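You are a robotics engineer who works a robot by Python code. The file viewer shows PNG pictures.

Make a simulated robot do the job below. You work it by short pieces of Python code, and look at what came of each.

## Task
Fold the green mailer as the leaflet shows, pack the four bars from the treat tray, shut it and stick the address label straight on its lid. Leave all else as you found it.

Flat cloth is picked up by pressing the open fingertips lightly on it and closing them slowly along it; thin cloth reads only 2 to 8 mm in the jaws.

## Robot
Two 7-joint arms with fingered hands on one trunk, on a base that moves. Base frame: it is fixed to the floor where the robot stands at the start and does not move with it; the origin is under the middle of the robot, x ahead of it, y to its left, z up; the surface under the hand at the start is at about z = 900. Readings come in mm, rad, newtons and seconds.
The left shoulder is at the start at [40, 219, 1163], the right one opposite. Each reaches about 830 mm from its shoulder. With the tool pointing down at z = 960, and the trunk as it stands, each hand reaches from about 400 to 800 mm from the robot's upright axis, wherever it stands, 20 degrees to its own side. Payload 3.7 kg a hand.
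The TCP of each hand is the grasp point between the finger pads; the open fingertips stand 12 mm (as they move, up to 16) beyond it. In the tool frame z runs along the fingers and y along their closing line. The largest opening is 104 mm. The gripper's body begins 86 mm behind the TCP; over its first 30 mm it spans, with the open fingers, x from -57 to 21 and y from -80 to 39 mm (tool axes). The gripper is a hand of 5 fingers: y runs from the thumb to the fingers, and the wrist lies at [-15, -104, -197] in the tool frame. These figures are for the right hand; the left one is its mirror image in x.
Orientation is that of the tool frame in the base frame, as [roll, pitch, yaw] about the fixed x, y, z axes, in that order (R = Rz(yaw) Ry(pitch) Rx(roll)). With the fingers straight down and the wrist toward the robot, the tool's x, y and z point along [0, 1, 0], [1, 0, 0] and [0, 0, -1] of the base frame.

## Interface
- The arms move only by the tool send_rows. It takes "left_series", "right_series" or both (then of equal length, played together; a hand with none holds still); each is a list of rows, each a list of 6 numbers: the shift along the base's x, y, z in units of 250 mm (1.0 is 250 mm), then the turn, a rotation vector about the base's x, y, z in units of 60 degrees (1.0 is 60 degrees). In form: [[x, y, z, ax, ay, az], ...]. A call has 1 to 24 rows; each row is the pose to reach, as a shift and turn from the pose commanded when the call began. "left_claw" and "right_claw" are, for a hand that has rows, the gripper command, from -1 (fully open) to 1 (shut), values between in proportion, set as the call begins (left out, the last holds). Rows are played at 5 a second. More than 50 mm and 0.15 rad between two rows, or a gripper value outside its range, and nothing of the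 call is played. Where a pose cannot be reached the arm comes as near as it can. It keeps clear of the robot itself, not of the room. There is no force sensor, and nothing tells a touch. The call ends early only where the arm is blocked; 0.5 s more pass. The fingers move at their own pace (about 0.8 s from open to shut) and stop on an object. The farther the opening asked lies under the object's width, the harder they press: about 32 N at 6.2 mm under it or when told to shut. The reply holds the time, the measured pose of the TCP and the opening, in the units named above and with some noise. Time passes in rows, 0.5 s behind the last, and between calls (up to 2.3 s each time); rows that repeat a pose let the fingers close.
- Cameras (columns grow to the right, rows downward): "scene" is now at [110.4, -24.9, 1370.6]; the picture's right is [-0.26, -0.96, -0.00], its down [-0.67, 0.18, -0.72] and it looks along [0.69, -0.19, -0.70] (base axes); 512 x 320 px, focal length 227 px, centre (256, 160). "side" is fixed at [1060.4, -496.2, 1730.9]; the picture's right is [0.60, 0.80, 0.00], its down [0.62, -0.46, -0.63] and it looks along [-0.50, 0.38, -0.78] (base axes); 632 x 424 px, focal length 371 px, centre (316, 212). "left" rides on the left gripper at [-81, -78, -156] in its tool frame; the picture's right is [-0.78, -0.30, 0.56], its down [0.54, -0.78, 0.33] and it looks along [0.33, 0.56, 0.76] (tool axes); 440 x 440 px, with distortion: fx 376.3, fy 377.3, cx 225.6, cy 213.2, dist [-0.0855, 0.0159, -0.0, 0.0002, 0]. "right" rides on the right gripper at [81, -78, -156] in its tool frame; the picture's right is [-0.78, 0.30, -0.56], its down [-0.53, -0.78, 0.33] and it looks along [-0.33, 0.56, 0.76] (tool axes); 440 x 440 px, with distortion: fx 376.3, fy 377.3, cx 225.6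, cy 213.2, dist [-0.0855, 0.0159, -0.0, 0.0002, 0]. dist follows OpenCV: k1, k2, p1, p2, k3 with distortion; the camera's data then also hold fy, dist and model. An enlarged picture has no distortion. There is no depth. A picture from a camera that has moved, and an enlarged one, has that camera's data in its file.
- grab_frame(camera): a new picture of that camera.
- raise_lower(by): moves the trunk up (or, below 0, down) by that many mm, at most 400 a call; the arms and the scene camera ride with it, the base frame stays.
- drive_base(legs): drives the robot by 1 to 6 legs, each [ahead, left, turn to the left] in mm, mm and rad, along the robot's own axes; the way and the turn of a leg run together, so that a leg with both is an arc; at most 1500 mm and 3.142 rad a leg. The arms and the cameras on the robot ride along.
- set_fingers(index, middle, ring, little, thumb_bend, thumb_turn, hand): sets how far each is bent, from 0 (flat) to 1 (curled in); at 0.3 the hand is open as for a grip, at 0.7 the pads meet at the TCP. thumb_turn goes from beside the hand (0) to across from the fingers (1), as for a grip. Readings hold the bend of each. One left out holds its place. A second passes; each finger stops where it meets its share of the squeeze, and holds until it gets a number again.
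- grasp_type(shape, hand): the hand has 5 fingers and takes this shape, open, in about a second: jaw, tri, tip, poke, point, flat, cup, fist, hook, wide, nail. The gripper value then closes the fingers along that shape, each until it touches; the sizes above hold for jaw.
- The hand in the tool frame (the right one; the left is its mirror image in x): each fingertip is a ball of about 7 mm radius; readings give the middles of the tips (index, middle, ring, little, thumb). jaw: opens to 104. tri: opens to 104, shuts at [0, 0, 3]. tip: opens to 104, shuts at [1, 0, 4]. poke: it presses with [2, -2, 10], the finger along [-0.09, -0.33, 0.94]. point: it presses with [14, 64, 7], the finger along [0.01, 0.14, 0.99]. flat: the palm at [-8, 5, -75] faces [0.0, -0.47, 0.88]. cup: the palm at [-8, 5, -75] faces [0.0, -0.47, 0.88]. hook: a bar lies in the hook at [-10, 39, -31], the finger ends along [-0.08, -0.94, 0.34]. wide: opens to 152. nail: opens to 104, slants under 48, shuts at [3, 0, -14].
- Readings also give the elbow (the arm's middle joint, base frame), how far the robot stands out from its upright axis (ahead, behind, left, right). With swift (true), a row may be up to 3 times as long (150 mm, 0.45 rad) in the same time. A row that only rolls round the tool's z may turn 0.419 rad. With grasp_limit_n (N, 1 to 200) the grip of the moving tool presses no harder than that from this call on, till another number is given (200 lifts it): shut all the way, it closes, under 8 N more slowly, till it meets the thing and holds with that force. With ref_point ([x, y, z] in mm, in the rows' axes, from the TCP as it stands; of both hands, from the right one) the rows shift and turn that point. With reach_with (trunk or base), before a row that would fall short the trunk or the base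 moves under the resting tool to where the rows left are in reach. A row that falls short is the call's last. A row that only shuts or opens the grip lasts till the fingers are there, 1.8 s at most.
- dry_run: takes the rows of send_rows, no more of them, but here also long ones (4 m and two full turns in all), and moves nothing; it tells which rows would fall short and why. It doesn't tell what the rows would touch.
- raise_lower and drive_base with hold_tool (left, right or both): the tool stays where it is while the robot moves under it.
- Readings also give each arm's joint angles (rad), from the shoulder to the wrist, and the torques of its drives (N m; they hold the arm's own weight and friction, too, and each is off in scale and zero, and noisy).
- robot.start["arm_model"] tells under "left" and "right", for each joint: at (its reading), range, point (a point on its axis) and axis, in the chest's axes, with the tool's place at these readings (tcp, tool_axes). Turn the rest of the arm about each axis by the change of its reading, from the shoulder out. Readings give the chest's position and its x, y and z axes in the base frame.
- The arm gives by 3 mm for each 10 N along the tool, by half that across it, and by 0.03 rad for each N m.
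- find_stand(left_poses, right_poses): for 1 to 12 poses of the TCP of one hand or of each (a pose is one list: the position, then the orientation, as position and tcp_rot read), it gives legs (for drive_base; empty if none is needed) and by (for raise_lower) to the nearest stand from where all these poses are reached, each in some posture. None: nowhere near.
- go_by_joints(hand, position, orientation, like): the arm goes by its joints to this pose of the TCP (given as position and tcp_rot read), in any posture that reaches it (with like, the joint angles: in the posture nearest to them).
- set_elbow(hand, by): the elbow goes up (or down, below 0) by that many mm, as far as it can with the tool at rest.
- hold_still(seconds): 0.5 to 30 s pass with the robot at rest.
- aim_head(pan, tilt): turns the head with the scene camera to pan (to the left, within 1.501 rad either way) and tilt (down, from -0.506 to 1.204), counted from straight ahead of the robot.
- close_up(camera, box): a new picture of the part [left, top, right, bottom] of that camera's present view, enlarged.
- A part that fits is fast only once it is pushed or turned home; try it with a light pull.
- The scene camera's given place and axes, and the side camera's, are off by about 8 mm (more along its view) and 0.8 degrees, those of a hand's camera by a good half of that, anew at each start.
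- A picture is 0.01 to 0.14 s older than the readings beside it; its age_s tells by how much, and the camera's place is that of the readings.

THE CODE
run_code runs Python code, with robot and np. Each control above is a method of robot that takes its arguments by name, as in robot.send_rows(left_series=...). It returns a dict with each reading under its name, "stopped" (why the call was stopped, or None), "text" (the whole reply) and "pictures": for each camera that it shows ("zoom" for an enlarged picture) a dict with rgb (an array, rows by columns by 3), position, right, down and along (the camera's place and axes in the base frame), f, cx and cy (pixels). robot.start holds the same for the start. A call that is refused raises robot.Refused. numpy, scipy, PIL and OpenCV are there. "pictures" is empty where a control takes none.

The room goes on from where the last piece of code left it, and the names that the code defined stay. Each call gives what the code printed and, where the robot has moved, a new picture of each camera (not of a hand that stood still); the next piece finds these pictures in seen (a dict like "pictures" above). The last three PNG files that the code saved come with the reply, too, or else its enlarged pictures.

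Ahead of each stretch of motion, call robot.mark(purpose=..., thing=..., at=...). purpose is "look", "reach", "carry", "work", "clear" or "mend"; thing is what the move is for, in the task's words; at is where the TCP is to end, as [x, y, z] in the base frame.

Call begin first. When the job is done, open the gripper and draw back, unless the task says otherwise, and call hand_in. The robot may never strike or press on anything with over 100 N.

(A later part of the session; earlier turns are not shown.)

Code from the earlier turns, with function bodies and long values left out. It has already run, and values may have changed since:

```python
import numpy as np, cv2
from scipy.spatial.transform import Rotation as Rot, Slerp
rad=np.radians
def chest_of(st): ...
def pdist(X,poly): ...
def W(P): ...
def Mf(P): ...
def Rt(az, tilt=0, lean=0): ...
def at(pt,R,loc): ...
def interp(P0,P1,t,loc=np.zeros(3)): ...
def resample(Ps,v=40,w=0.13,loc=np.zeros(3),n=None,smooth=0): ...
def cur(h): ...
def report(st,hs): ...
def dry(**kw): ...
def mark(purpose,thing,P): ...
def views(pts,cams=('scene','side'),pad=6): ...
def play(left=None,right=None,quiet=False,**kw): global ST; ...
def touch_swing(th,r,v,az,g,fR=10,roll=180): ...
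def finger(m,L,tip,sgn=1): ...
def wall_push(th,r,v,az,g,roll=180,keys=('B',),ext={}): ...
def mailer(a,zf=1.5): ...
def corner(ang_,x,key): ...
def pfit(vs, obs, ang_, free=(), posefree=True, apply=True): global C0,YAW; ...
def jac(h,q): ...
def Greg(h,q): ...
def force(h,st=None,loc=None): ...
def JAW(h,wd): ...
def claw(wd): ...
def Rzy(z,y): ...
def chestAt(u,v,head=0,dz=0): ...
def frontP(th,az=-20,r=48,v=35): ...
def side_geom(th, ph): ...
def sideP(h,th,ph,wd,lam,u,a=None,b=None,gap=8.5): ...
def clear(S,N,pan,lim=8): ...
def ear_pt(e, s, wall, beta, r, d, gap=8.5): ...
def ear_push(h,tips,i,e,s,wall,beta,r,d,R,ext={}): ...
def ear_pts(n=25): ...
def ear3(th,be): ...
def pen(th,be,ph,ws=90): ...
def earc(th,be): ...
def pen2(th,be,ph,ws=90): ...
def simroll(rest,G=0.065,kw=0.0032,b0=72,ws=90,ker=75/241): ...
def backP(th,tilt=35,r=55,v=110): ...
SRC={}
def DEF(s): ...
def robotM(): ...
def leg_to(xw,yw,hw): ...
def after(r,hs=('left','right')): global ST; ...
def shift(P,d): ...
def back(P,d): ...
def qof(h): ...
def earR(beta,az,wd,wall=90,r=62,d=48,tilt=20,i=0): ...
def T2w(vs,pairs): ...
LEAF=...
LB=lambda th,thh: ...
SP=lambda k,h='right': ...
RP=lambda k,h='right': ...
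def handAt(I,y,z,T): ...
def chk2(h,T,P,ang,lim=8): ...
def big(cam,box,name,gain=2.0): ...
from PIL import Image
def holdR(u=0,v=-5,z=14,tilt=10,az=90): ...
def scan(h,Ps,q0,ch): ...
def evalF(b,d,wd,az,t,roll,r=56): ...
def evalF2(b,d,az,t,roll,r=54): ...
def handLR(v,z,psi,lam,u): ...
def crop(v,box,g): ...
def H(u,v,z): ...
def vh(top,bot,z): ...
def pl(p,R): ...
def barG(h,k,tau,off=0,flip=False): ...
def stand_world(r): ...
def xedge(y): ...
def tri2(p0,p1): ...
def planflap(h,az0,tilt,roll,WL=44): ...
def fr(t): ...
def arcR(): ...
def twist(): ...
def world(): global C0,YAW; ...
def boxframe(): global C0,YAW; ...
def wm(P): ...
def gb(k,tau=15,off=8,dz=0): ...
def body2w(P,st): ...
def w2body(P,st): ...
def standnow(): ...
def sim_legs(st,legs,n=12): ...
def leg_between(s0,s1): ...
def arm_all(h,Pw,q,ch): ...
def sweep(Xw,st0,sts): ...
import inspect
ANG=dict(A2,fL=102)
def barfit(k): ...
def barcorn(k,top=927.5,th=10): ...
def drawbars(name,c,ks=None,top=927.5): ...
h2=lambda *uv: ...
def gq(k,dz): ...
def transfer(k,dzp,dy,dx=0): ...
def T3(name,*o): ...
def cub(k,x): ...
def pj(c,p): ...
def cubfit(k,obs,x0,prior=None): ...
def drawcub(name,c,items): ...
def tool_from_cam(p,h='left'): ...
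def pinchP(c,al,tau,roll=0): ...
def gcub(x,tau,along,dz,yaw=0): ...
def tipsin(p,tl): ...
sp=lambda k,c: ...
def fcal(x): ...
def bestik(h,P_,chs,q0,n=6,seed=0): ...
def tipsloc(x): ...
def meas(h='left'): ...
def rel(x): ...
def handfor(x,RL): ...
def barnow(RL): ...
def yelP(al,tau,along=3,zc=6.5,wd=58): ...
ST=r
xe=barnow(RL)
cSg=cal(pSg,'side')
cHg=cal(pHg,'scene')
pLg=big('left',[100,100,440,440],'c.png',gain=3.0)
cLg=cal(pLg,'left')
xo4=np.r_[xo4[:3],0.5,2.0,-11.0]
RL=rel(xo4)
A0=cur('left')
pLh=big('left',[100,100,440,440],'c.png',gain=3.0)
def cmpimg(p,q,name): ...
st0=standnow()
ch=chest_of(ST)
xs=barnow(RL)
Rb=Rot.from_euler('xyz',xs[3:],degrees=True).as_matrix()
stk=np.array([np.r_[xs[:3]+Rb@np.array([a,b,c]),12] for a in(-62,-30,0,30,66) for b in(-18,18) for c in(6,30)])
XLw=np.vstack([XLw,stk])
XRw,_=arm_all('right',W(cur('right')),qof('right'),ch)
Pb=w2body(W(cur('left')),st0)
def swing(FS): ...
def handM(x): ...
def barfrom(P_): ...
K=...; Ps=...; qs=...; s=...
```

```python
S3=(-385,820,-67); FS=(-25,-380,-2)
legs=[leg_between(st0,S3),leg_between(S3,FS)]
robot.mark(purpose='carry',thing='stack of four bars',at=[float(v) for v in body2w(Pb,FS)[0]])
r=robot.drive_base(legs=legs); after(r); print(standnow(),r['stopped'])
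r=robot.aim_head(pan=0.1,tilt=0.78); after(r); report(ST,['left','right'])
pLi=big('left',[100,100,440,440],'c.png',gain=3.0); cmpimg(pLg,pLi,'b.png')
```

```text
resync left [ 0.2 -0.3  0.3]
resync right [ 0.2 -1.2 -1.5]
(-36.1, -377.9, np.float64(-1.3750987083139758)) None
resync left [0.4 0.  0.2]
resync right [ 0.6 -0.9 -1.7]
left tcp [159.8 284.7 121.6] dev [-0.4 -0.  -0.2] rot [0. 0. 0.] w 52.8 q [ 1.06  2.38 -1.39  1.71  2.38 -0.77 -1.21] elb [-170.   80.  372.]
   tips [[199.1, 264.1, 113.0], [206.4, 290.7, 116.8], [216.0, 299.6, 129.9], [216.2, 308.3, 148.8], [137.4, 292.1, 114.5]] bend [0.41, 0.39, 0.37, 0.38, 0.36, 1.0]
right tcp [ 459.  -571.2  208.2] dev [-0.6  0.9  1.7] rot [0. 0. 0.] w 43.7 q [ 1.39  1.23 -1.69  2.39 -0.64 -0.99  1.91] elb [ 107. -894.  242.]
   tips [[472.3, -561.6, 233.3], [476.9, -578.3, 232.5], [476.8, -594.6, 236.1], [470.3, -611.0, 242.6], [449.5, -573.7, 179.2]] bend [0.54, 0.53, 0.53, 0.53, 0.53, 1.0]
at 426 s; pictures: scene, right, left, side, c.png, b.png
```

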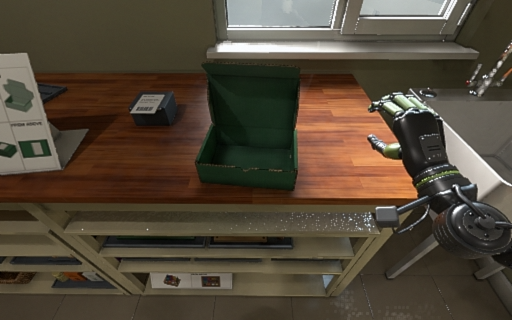

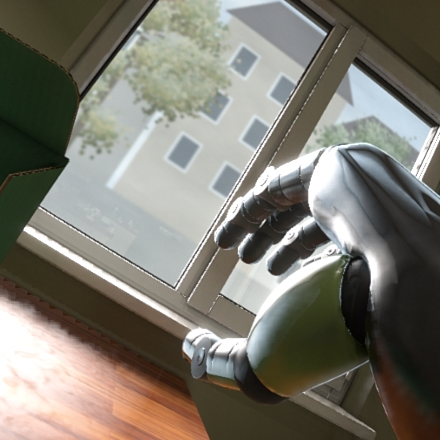

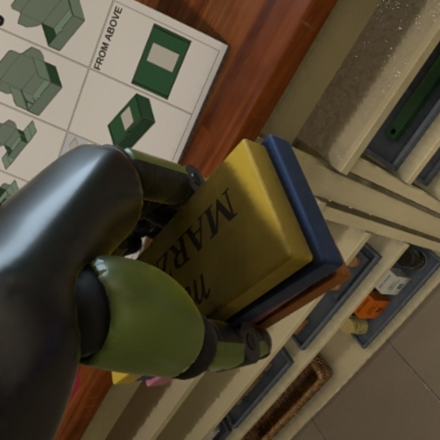

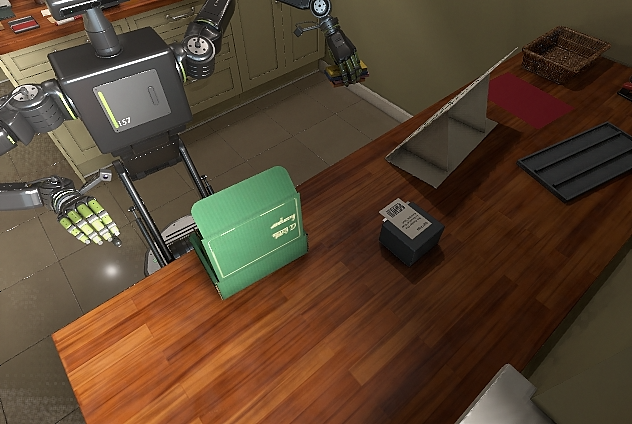

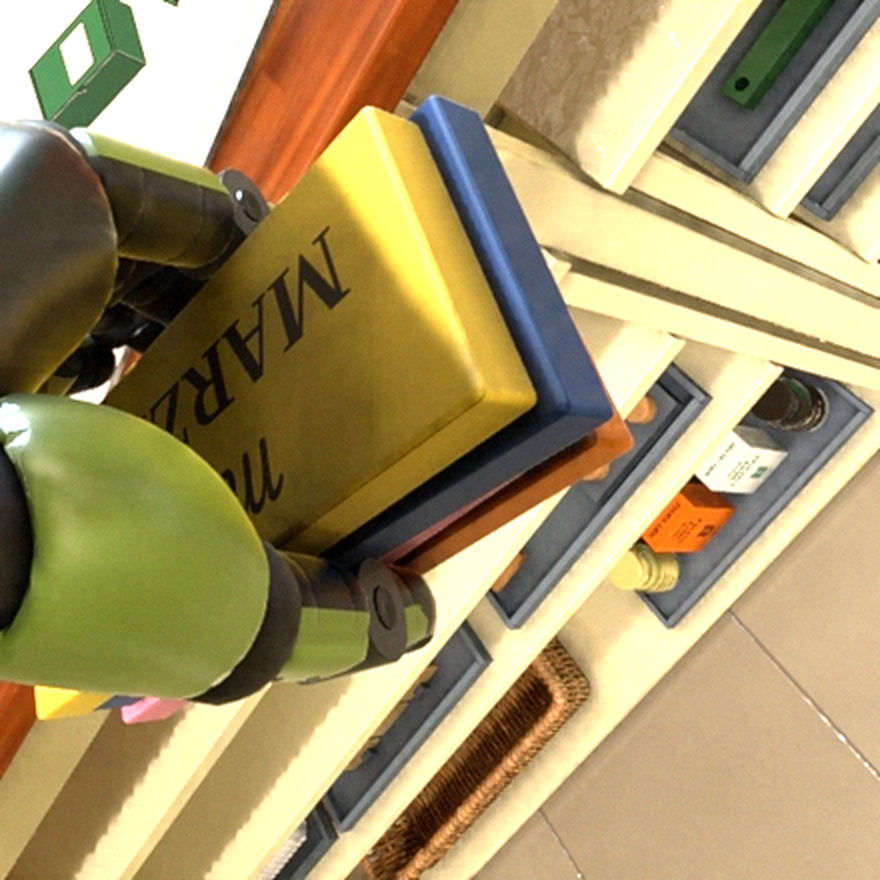

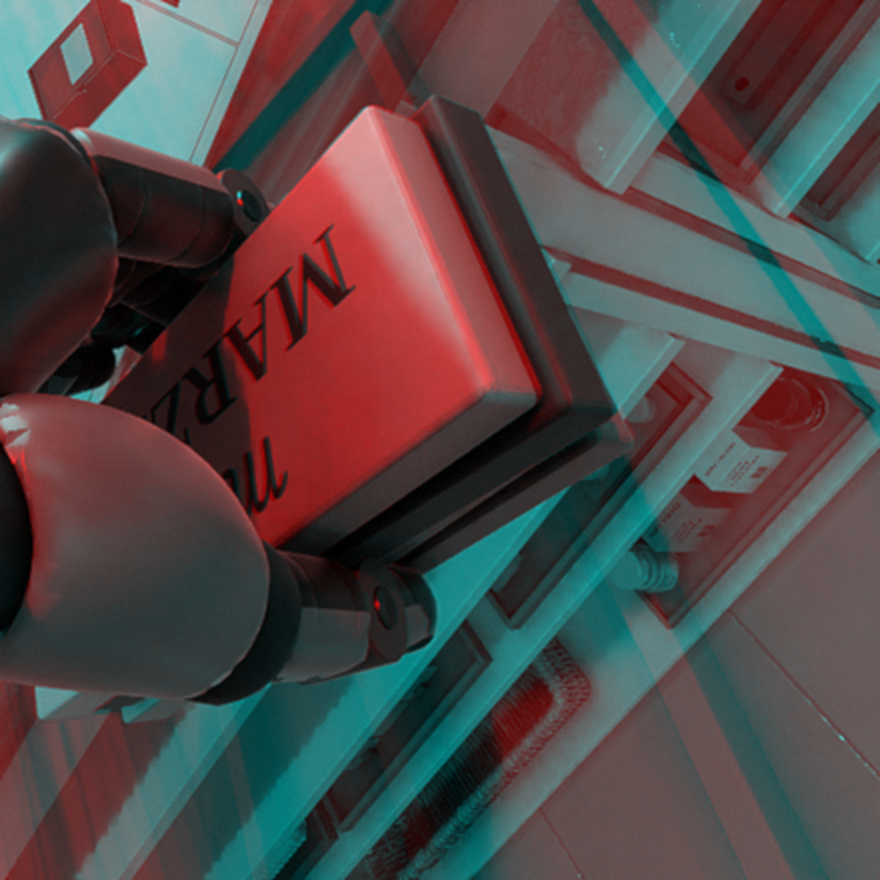

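```python
boxframe()
pLeaf=big('left',[90,0,230,140],'a.png',gain=1.7)
bp=[(u,v,z) for u in(-90,90) for v in(-130,130) for z in(0,80)]+[(0,-120,285),(0,120,285),(70,-120,235),(70,120,235)]
vs=views(bp); show6(vs,ANG,[0]*6,gain=1.6,keys=['F','B','lid','tuck','fL','fR','oL','oR'])
A0=cur('left'); x0=barfrom(A0); print(np.round(x0,1),robotM())
K=[A0]+[handM(x) for x in[[x0[0]+100,x0[1]-125,112,0,0,x0[5]+4],[-130,300,110,0,0,87],[-84,120,106,0,0,90],[-66,25,102,0,0,90],[-36,0,97,0,0,90]]]
Ps=resample(K,v=40,w=0.06,smooth=1); Ps=[interp(A0,Ps[0],0.45)]+Ps
Pd=[handM([u,0,z,0,0,90]) for u,z in[(-22,84),(-9,62),(-1,40),(2,22)]]
print(len(Ps),[np.round(p[0]).astype(int).tolist() for p in Ps+Pd]); s,qs=scan('left',Ps+Pd,qof('left'),chest_of(ST)); print(s)
for P_ in Ps[-6:]+Pd+[handM([2,0,11,0,0,90])]:
    xb_=barfrom(P_); Rb=Rot.from_euler('xyz',xb_[3:],degrees=True).as_matrix()
    pts=np.array([xb_[:3]+Rb@np.array([a,b,c]) for a in np.linspace(-70,76,9) for b in(-29,0,29) for c in(-5.3,18,42)]); m=mailer(ANG)
    print(np.round(P_[0]),chk('left',58,P_,ANG,16),'stack',min((round(pdist(pts,m[k]).min()),k) for k in m if k!='base'))
dry(left=Ps+Pd)
```

```text
[-380.8  589.8  112.1    0.1   -0.    76.5] (np.float64(-561.645476506946), np.float64(-82.06215093981164), np.float64(0.8697380878927407))
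19 [[-380, 574, 122], [-367, 557, 122], [-342, 526, 122], [-318, 495, 122], [-293, 465, 122], [-267, 436, 121], [-241, 406, 121], [-214, 377, 121], [-188, 348, 120], [-161, 319, 120], [-138, 288, 119], [-128, 250, 119], [-118, 212, 118], [-109, 174, 117], [-99, 136, 116], [-90, 98, 115], [-83, 59, 113], [-75, 21, 112], [-46, -5, 107], [-32, -5, 94], [-19, -5, 72], [-11, -5, 50], [-8, -5, 32]]
0.19(j6@14)
[-109.  174.  117.] [] stack (22, 'oL')
[-99. 136. 116.] [] stack (21, 'oL')
[-90.  98. 115.] [] stack (20, 'oL')
[-83.  59. 113.] [] stack (18, 'oL')
[-75.  21. 112.] [] stack (19, 'F')
[-46.  -5. 107.] ['F:thT 14'] stack (26, 'F')
[-32.  -5.  94.] ['F:thT 13'] stack (25, 'fL')
[-19.  -5.  72.] [] stack (29, 'fL')
[-11.  -5.  50.] [] stack (37, 'fL')
[-8. -5. 32.] ['base:idxT 14'] stack (41, 'iL')
[-8. -5. 21.] ['base:idxT 3', 'table:idxT 6'] stack (41, 'iL')
every row is in reach
left fingertips at the last pose, as now bent (base frame): [[563.0, -333.0, 923.0], [564.0, -306.0, 926.0], [571.0, -295.0, 940.0], [570.0, -286.0, 958.0], [496.0, -321.0, 926.0]]
at 426 s; pictures: scene, side, a.png, o1.png, o2.png
```

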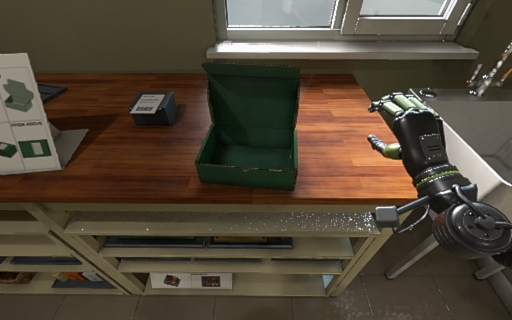

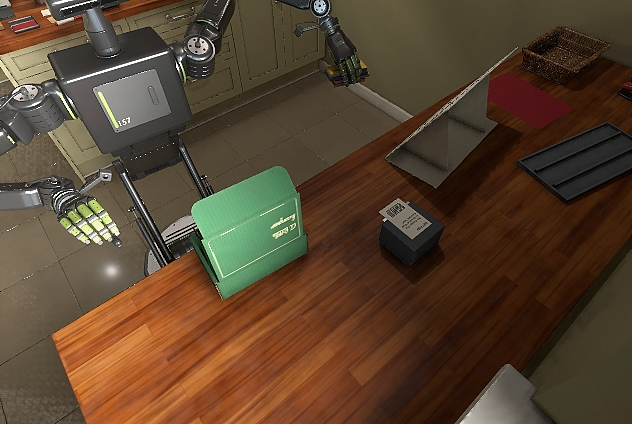

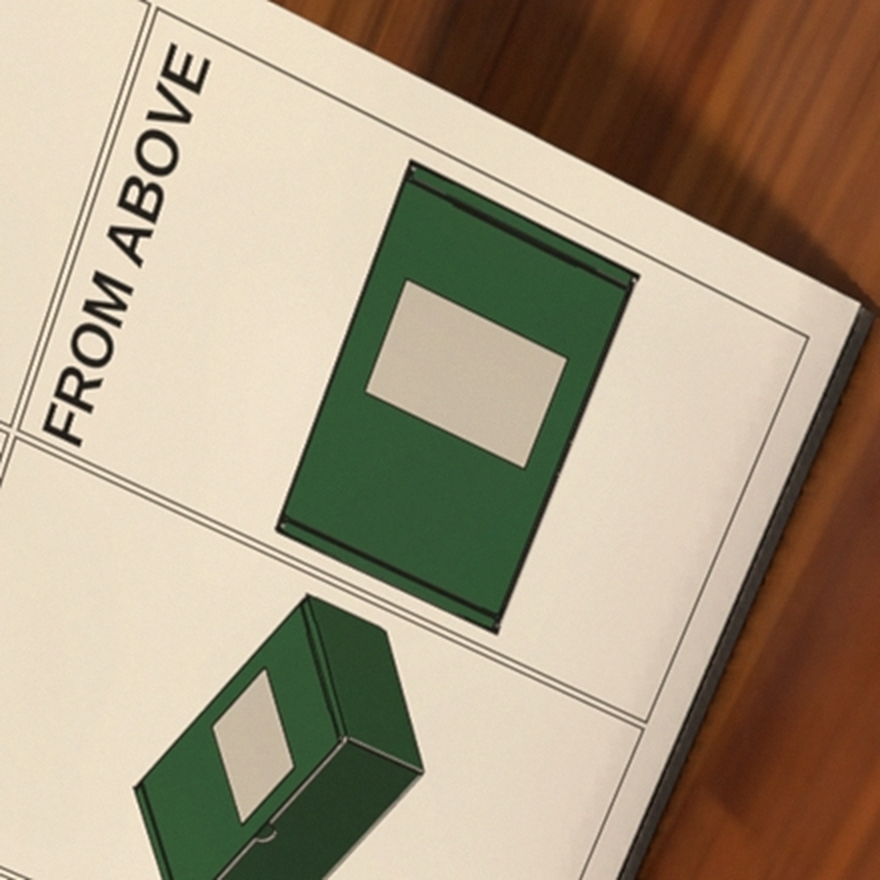

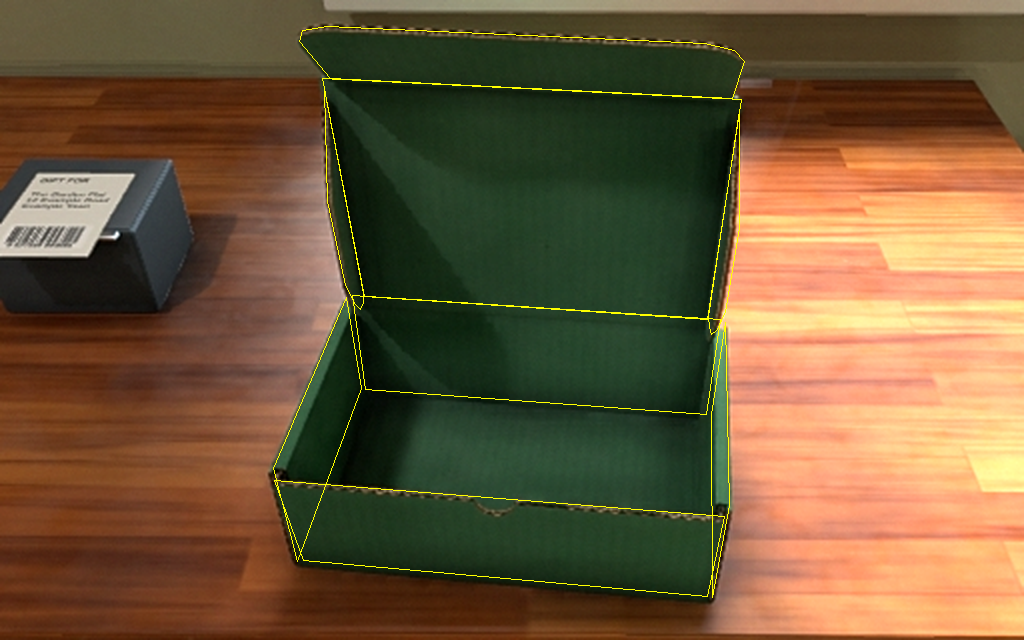

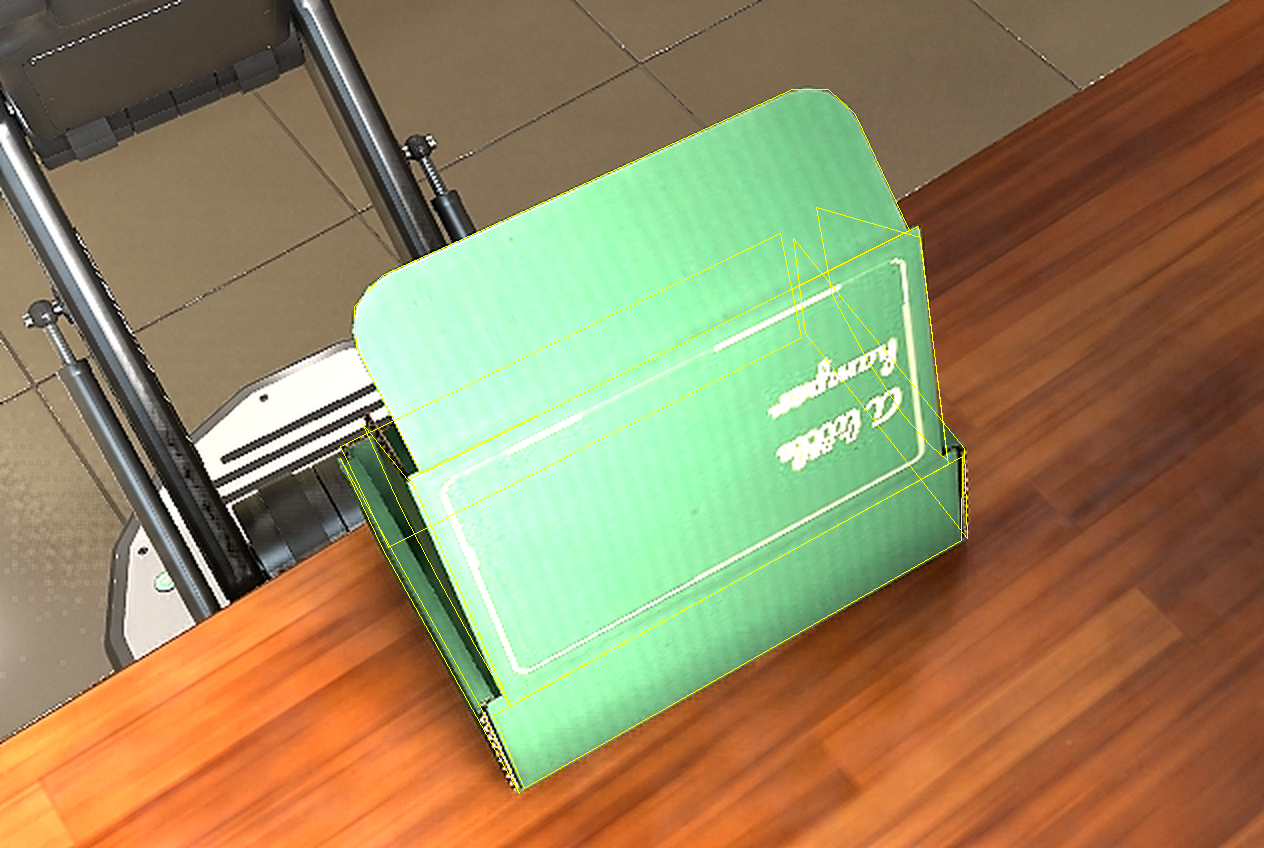

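```python
Pall=Ps+Pd+[handM([2,0,11.5,0,0,90])]
Pall[15]=shift(Pall[15],[0,0,2]); Pall[16]=shift(Pall[16],[0,0,3]); Pall[17]=shift(Pall[17],[0,0,3])
mark('carry','stack of four bars',Pall[-1])
play(left=Pall)
vs=views(bp); show6(vs,ANG,[0]*6,gain=1.8,keys=['F','lid','tuck'])
print(np.round(barfrom(Mf((np.array(ST['left_position']),Rot.from_euler('xyz',ST['left_tcp_rot']).as_matrix()))),1))
```

```text
left tcp [-8.6 -6.2 20.4] dev [-0.9 -1.7 -0.8] rot [ 0.3  0.2 -0. ] w 52.7 q [ 1.5   0.32 -1.64  1.6   0.8  -1.57  1.25] elb [-220.  221.  243.]
   tips [[34.8, -15.4, 11.6], [34.6, 12.2, 15.6], [41.5, 23.2, 28.7], [39.4, 31.6, 47.7], [-32.1, -5.2, 13.4]] bend [0.41, 0.39, 0.37, 0.38, 0.36, 1.0]
[ 1.  -1.7 10.7  0.2 -0.3 90. ]
at 434 s; pictures: scene, left, side, o1.png, o2.png
```

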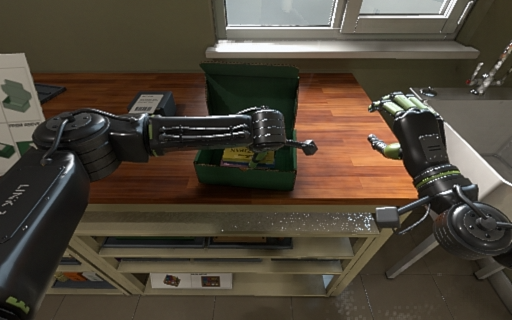

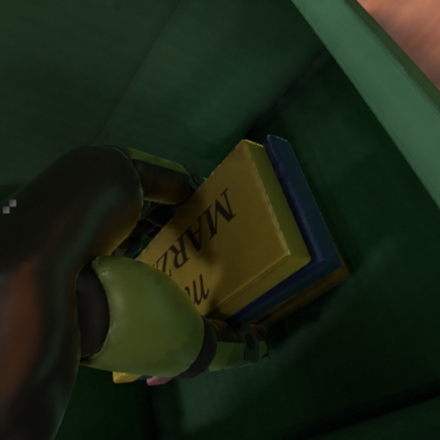

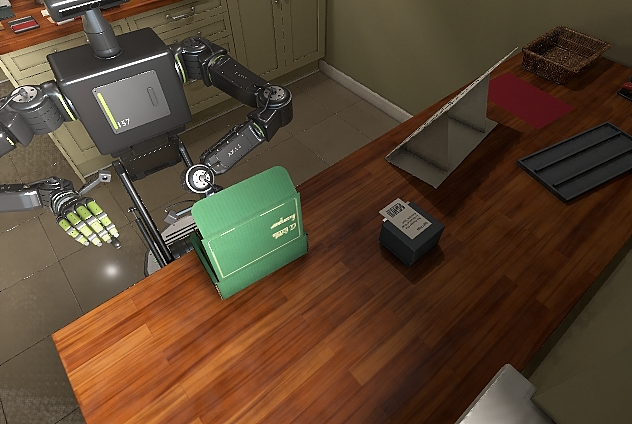

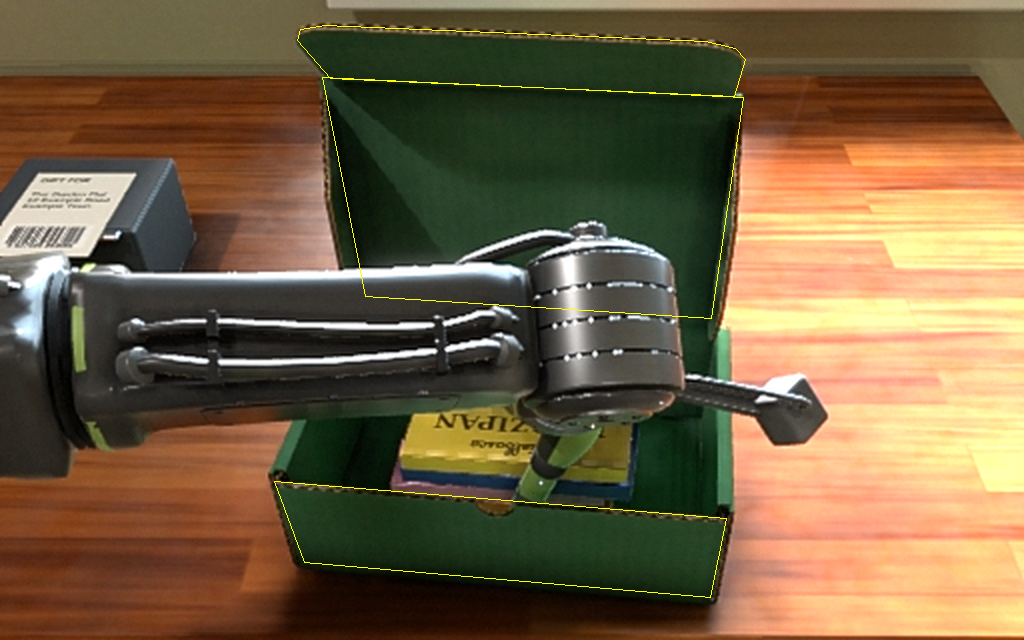

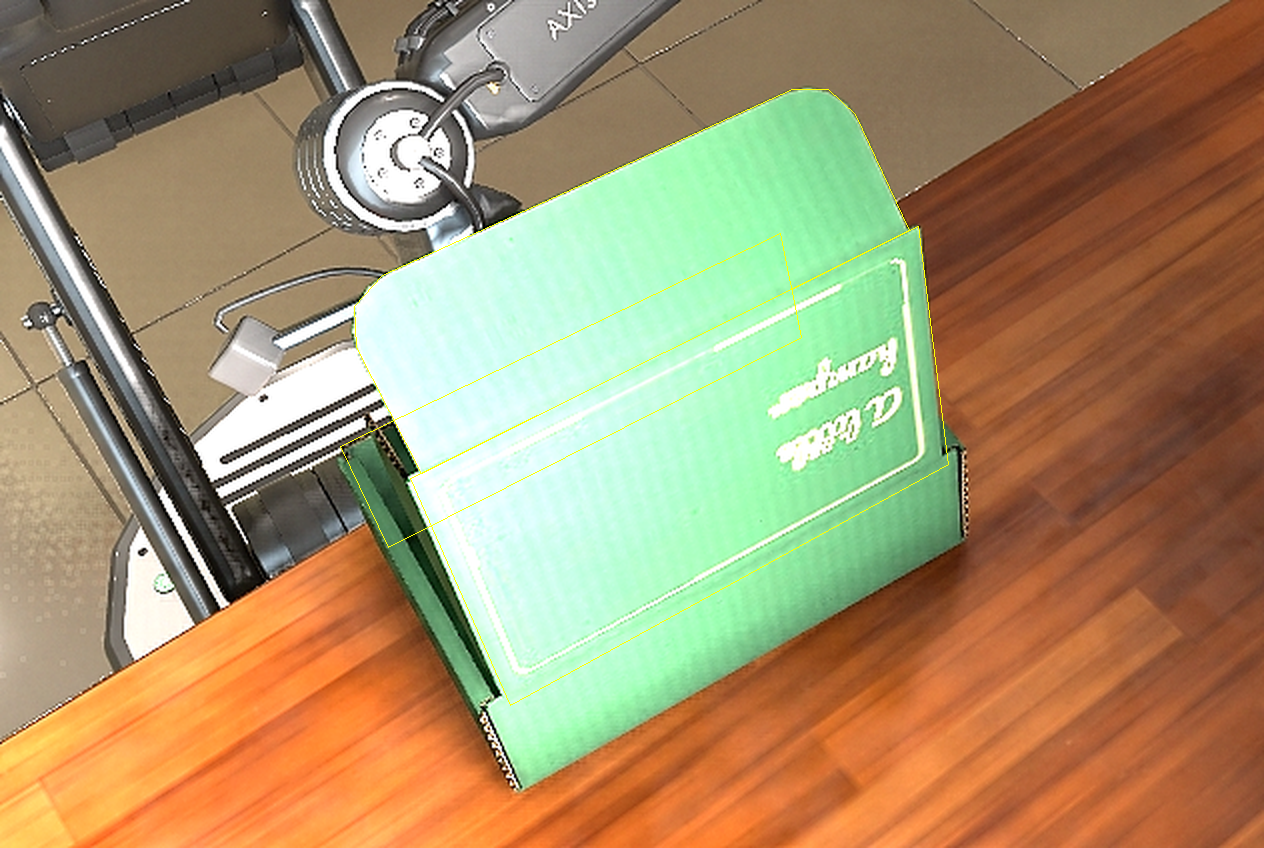

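```python
mark('clear','stack of four bars',shift(cur('left'),[0,0,50]))
r=robot.set_fingers(hand='left',index=0.37,middle=0.37,thumb_bend=0.39); ST=r; report(ST,['left'])
def lidpts(a,ph):
    H,es,no=lidframe(dict(ANG,lid=0)); t=rad(a)
    es=np.array([-np.sin(t),0,np.cos(t)]); no=np.array([np.cos(t),0,np.sin(t)]); K=H+154*es
    al=es*np.cos(rad(ph))-no*np.sin(rad(ph)); m=es*np.sin(rad(ph))+no*np.cos(rad(ph)); return H,es,no,K,al,m
print(ANG,lidframe(),[np.round(x,2) for x in lidpts(5.7,41.4)])
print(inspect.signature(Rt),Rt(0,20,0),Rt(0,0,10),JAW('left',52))
pLj=big('left',[100,100,440,440],'c.png',gain=3.5)
```

```text
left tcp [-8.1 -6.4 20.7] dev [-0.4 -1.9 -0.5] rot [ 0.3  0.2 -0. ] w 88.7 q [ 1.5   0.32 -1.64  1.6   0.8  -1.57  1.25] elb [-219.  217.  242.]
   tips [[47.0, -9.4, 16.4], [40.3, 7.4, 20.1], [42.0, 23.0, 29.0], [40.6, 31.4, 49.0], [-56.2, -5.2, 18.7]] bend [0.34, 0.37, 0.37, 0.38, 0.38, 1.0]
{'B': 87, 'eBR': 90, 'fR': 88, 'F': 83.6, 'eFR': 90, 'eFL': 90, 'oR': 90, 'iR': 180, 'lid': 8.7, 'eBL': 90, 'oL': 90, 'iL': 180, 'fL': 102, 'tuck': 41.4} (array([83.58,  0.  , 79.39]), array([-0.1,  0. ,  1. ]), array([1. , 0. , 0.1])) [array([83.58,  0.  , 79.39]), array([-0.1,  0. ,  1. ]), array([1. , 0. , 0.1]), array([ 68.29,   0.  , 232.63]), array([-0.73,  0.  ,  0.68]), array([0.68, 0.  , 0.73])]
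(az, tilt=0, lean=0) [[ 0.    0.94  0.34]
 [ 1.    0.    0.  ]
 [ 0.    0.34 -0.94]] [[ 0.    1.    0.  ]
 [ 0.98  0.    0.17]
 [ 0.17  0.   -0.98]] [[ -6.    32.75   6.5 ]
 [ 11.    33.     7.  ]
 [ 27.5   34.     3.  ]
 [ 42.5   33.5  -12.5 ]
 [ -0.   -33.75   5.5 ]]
at 435 s; pictures: scene, left, side, c.png
```

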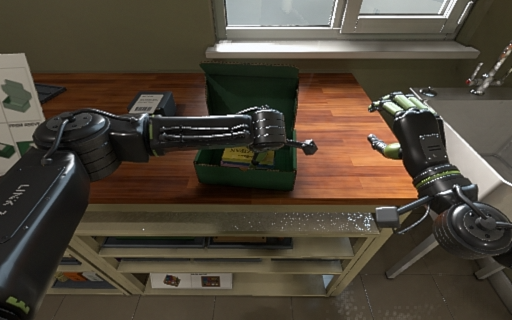

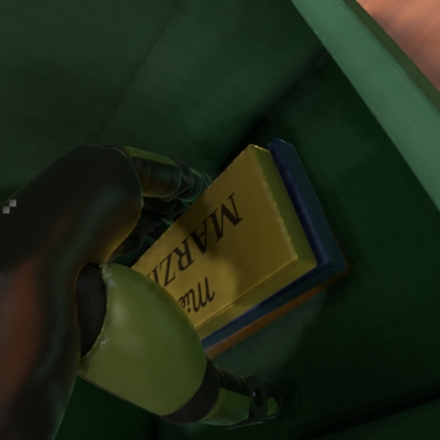

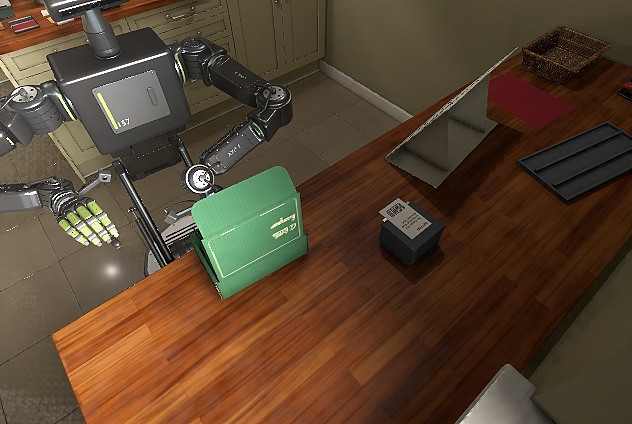

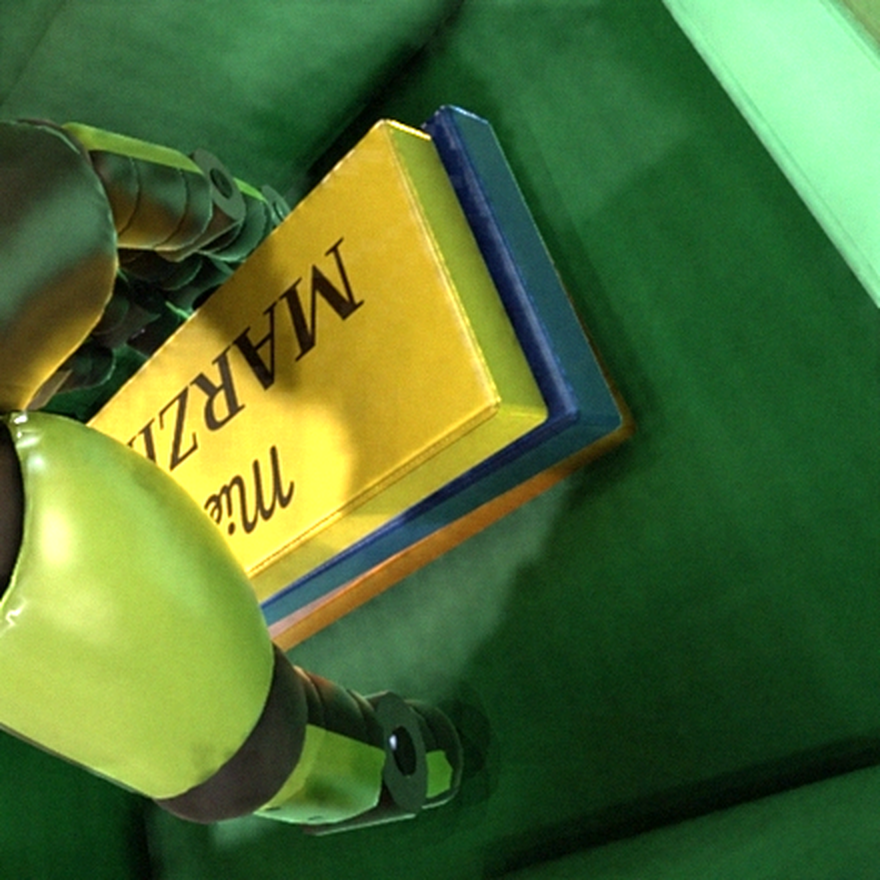

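```python
THT=np.array([0.1,-51.5,2.6])
def thumbP(a,ph,d,tilt,lean,v=-5,gap=0,az=0):
    H,es,no,K,al,m=lidpts(a,ph); R=Rt(az,tilt,lean); return at(K+d*al+(8.2+gap)*m+np.array([0,v,0]),R,THT)
def angof(a,ph): return dict(ANG,lid=a+3,tuck=ph)
A0=cur('left'); ch=chest_of(ST)
arc=[(5.7,41.4),(17,46),(28,53),(38,63),(46,75),(52,87),(57,97)]
for tilt,lean,az in[(12,8,0),(16,0,0),(20,8,0),(12,0,-15),(12,14,0)]:
    R=Rt(az,tilt,lean)
    out=[shift(A0,[2,0,22]),shift(A0,[3,0,52]),(np.array([-20,-5,108.]),interp(A0,(A0[0],R),0.1)[1])]
    up=resample([out[-1],(np.array([-68,-5,150.]),interp(A0,(A0[0],R),0.5)[1]),(np.array([-82,-5,270.]),R),(np.array([-48,-5,322.]),R),thumbP(5.7,41.4,38,tilt,lean,gap=50,az=az),thumbP(5.7,41.4,38,tilt,lean,gap=10,az=az)],v=46,smooth=1)
    cl=[thumbP(a,p,38,tilt,lean,az=az) for a,p in arc]
    s,qs=scan('left',out+up+cl,qof('left'),ch); print(tilt,lean,az,len(out+up),s,np.round(qs[len(out+up)],2),np.round(qs[-1],2))
    if tilt==12 and lean==8:
        for P_ in out+up: print(np.round(P_[0]),chk('left',88,P_,ANG,15))
        for P_,(a,p) in zip(cl,arc): print(np.round(P_[0]),chk('left',88,P_,angof(a,p),15))
```

```text
12 8 0 14 0.37(j6@4) [ 2.    0.24 -1.69  1.14  1.21 -1.29  0.91] [ 1.91  0.45 -1.8   1.86  0.96 -1.4   1.46]
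[-6. -5. 43.] []
[-5. -5. 73.] []
[-20.  -5. 108.] []
[-52.  -5. 136.] []
[-70.  -5. 170.] []
[-75.  -5. 212.] []
[-80.  -5. 253.] []
[-68.  -5. 291.] []
[-42.  -5. 322.] []
[ -0.  -5. 320.] []
[ 42.  -5. 318.] []
[ 83.  -5. 316.] []
[125.  -5. 315.] []
[103.  -5. 285.] ['tuck:thT 8']
[ 96.  -5. 278.] ['tuck:thT -2']
[ 58.  -5. 264.] ['tuck:thT -2']
[ 25.  -5. 243.] ['tuck:thT -2']
[ -0.  -5. 215.] ['tuck:thT -2']
[-14.  -5. 187.] ['tuck:thT -2']
[-19.  -5. 164.] ['tuck:thT -2']
[-20.  -5. 146.] ['lid:th 13', 'tuck:thT -1']
16 0 0 13 0.40(j6@3) [ 1.94  0.35 -1.59  1.28  1.12 -1.23  1.  ] [ 1.81  0.56 -1.71  1.95  0.83 -1.35  1.51]
20 8 0 13 0.36(j6@4) [ 2.    0.3  -1.69  1.31  1.04 -1.27  1.07] [ 1.9   0.46 -1.82  1.96  0.79 -1.46  1.58]
12 0 -15 14 0.42(j6@2) [ 1.87  0.35 -1.46  1.18  1.28 -1.16  0.63] [ 1.7   0.62 -1.57  1.9   0.94 -1.19  1.15]
12 14 0 14 0.34(j6@4) [ 2.03  0.17 -1.75  1.1   1.2  -1.33  0.89] [ 1.95  0.37 -1.86  1.82  0.99 -1.45  1.45]
at 435 s; pictures: none, as the robot has not moved
```

```python
TL,LN=13,4; R=Rt(0,TL,LN)
out=[shift(A0,[2,0,22]),shift(A0,[3,0,52]),(np.array([-20,-5,108.]),interp(A0,(A0[0],R),0.1)[1])]
Hv=thumbP(5.7,41.4,38,TL,LN,gap=9)
up=resample([out[-1],(np.array([-60,-5,150.]),interp(A0,(A0[0],R),0.5)[1]),(np.array([-72,-5,265.]),R),(np.array([-40,-5,318.]),R),(np.array([70,-5,320.]),R),shift(Hv,[-2,0,14])],v=46,smooth=1)+[Hv]
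for P_ in out+up: print(np.round(P_[0]),chk('left',88,P_,ANG,18))
dry(left=out+up)
mark('reach','lid of the mailer',Hv)
play(left=out+up,left_claw=claw(88))
vs=views(bp); show6(vs,ANG,[0]*6,gain=1.8,keys=['F','lid','tuck'])
```

```text
[-6. -5. 43.] ['F:thT 17']
[-5. -5. 73.] []
[-20.  -5. 108.] []
[-49.  -5. 139.] []
[-63.  -5. 177.] []
[-67.  -5. 219.] []
[-72.  -5. 261.] []
[-52.  -5. 298.] []
[-21.  -5. 318.] []
[ 22.  -5. 319.] []
[ 64.  -5. 320.] ['tuck:thT 14']
[100.  -5. 299.] ['tuck:thT 16']
[102.  -5. 285.] ['tuck:thT 8']
every row is in reach
left fingertips at the last pose, as now bent (base frame): [[684.0, -336.0, 1194.0], [678.0, -318.0, 1193.0], [680.0, -301.0, 1199.0], [675.0, -288.0, 1215.0], [583.0, -322.0, 1172.0]]
left tcp [101.2  -7.  284. ] dev [-0.5 -1.8 -1.2] rot [0.3 0.2 0.3] w 88.9 q [ 1.81  0.25 -1.32  1.15  0.94 -1.43  0.83] elb [-223.  201.  347.]
   tips [[151.3, -11.2, 290.5], [151.7, 4.1, 292.3], [151.4, 21.5, 297.6], [146.5, 35.5, 314.5], [51.5, -6.8, 269.6]] bend [0.36, 0.36, 0.36, 0.36, 0.36, 0.98]
at 439 s; pictures: scene, left, side, o1.png, o2.png
```

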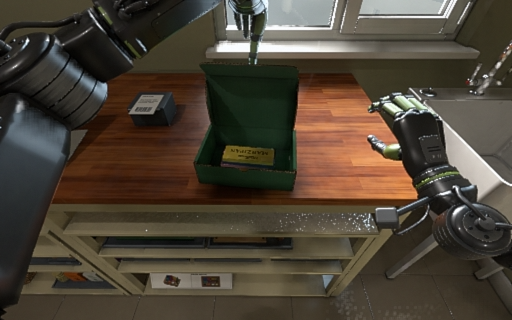

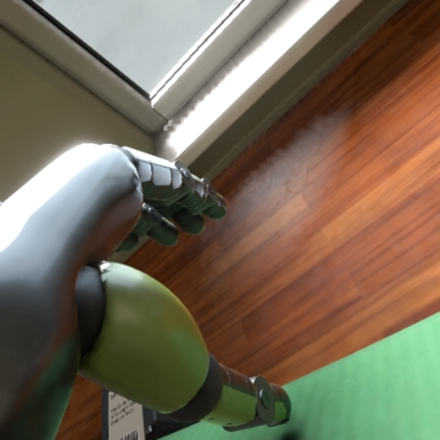

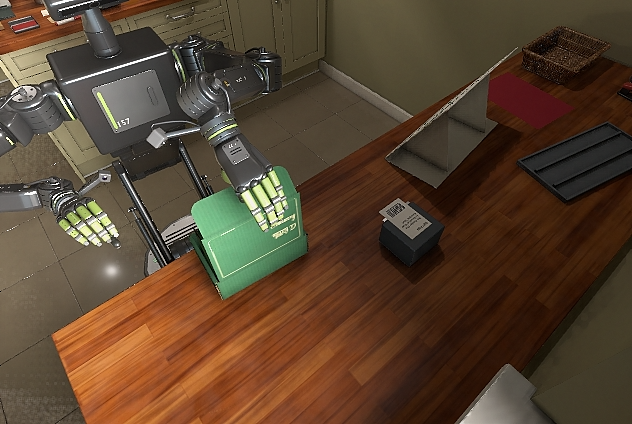

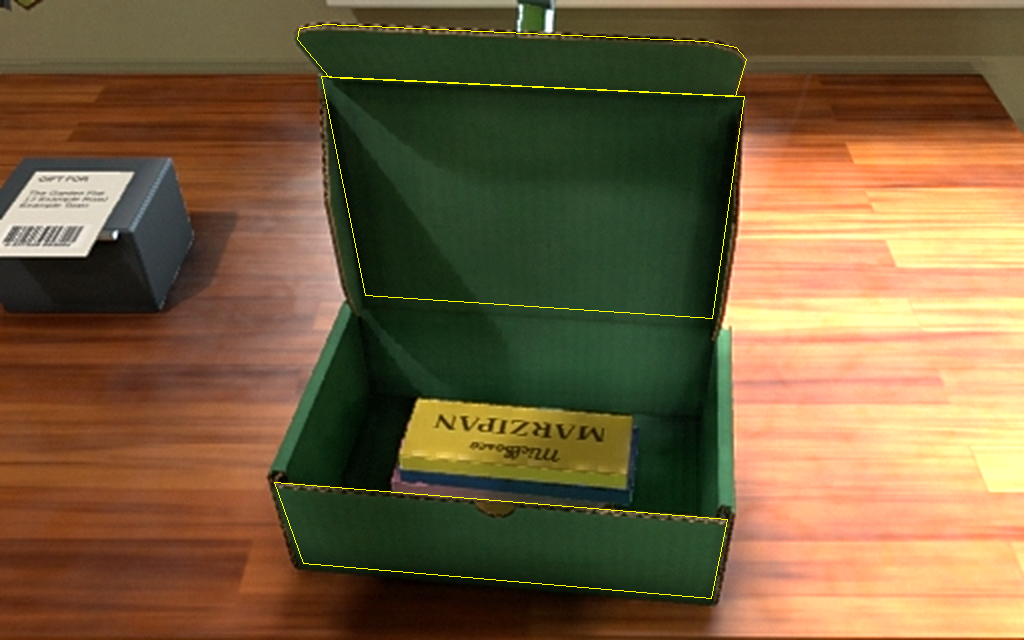

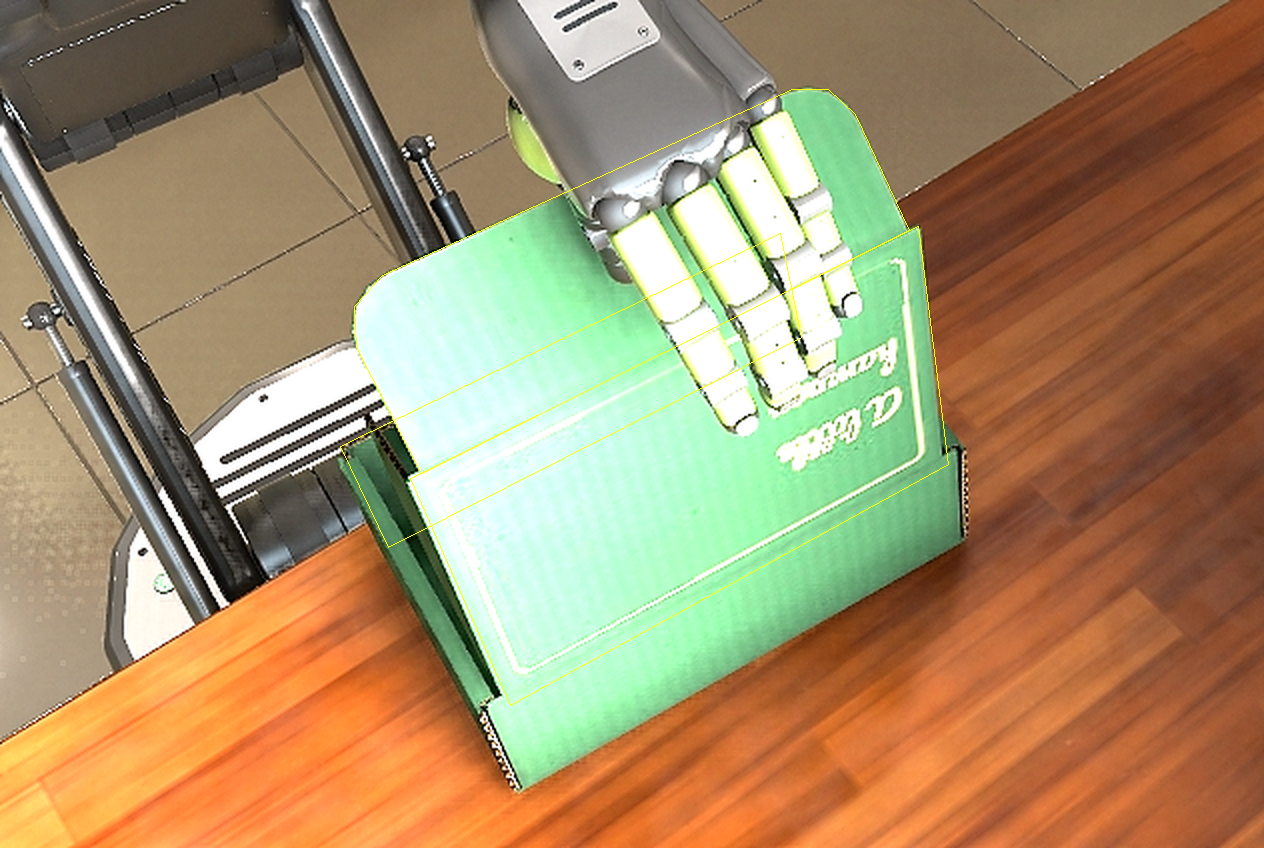

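```python
dd=lambda a,p: 49-8.2*rad(a+p-47.1)
arc1=[(5.7,41.4),(9,43.5),(15,46),(21.5,49),(28,53),(33.5,58),(38,63)]
Ps=[thumbP(a,p,dd(a,p),TL,LN,gap=(2 if i==0 else 0)) for i,(a,p) in enumerate(arc1)]
mark('work','lid of the mailer',Ps[-1])
play(left=Ps)
bp2=[(u,v,z) for u in(-95,90) for v in(-130,130) for z in(0,80)]+[(-80,-120,215),(-80,120,215),(20,-120,215),(20,120,215)]
vs=views(bp2); show6(vs,angof(38,63),[0]*6,gain=1.8,keys=['F','lid','tuck'])
```

```text
left tcp [ -4.   -4.7 215. ] dev [-0.3  0.6 -0. ] rot [0.3 0.4 0.4] w 89.0 q [ 1.72  0.47 -1.36  1.77  0.9  -1.61  1.19] elb [-238.  266.  314.]
   tips [[46.1, -8.7, 221.4], [46.4, 6.5, 223.1], [46.2, 24.0, 228.4], [41.3, 38.0, 245.4], [-56.5, -4.8, 201.1]] bend [0.36, 0.36, 0.36, 0.36, 0.36, 0.98]
at 440 s; pictures: scene, left, side, o1.png, o2.png
```

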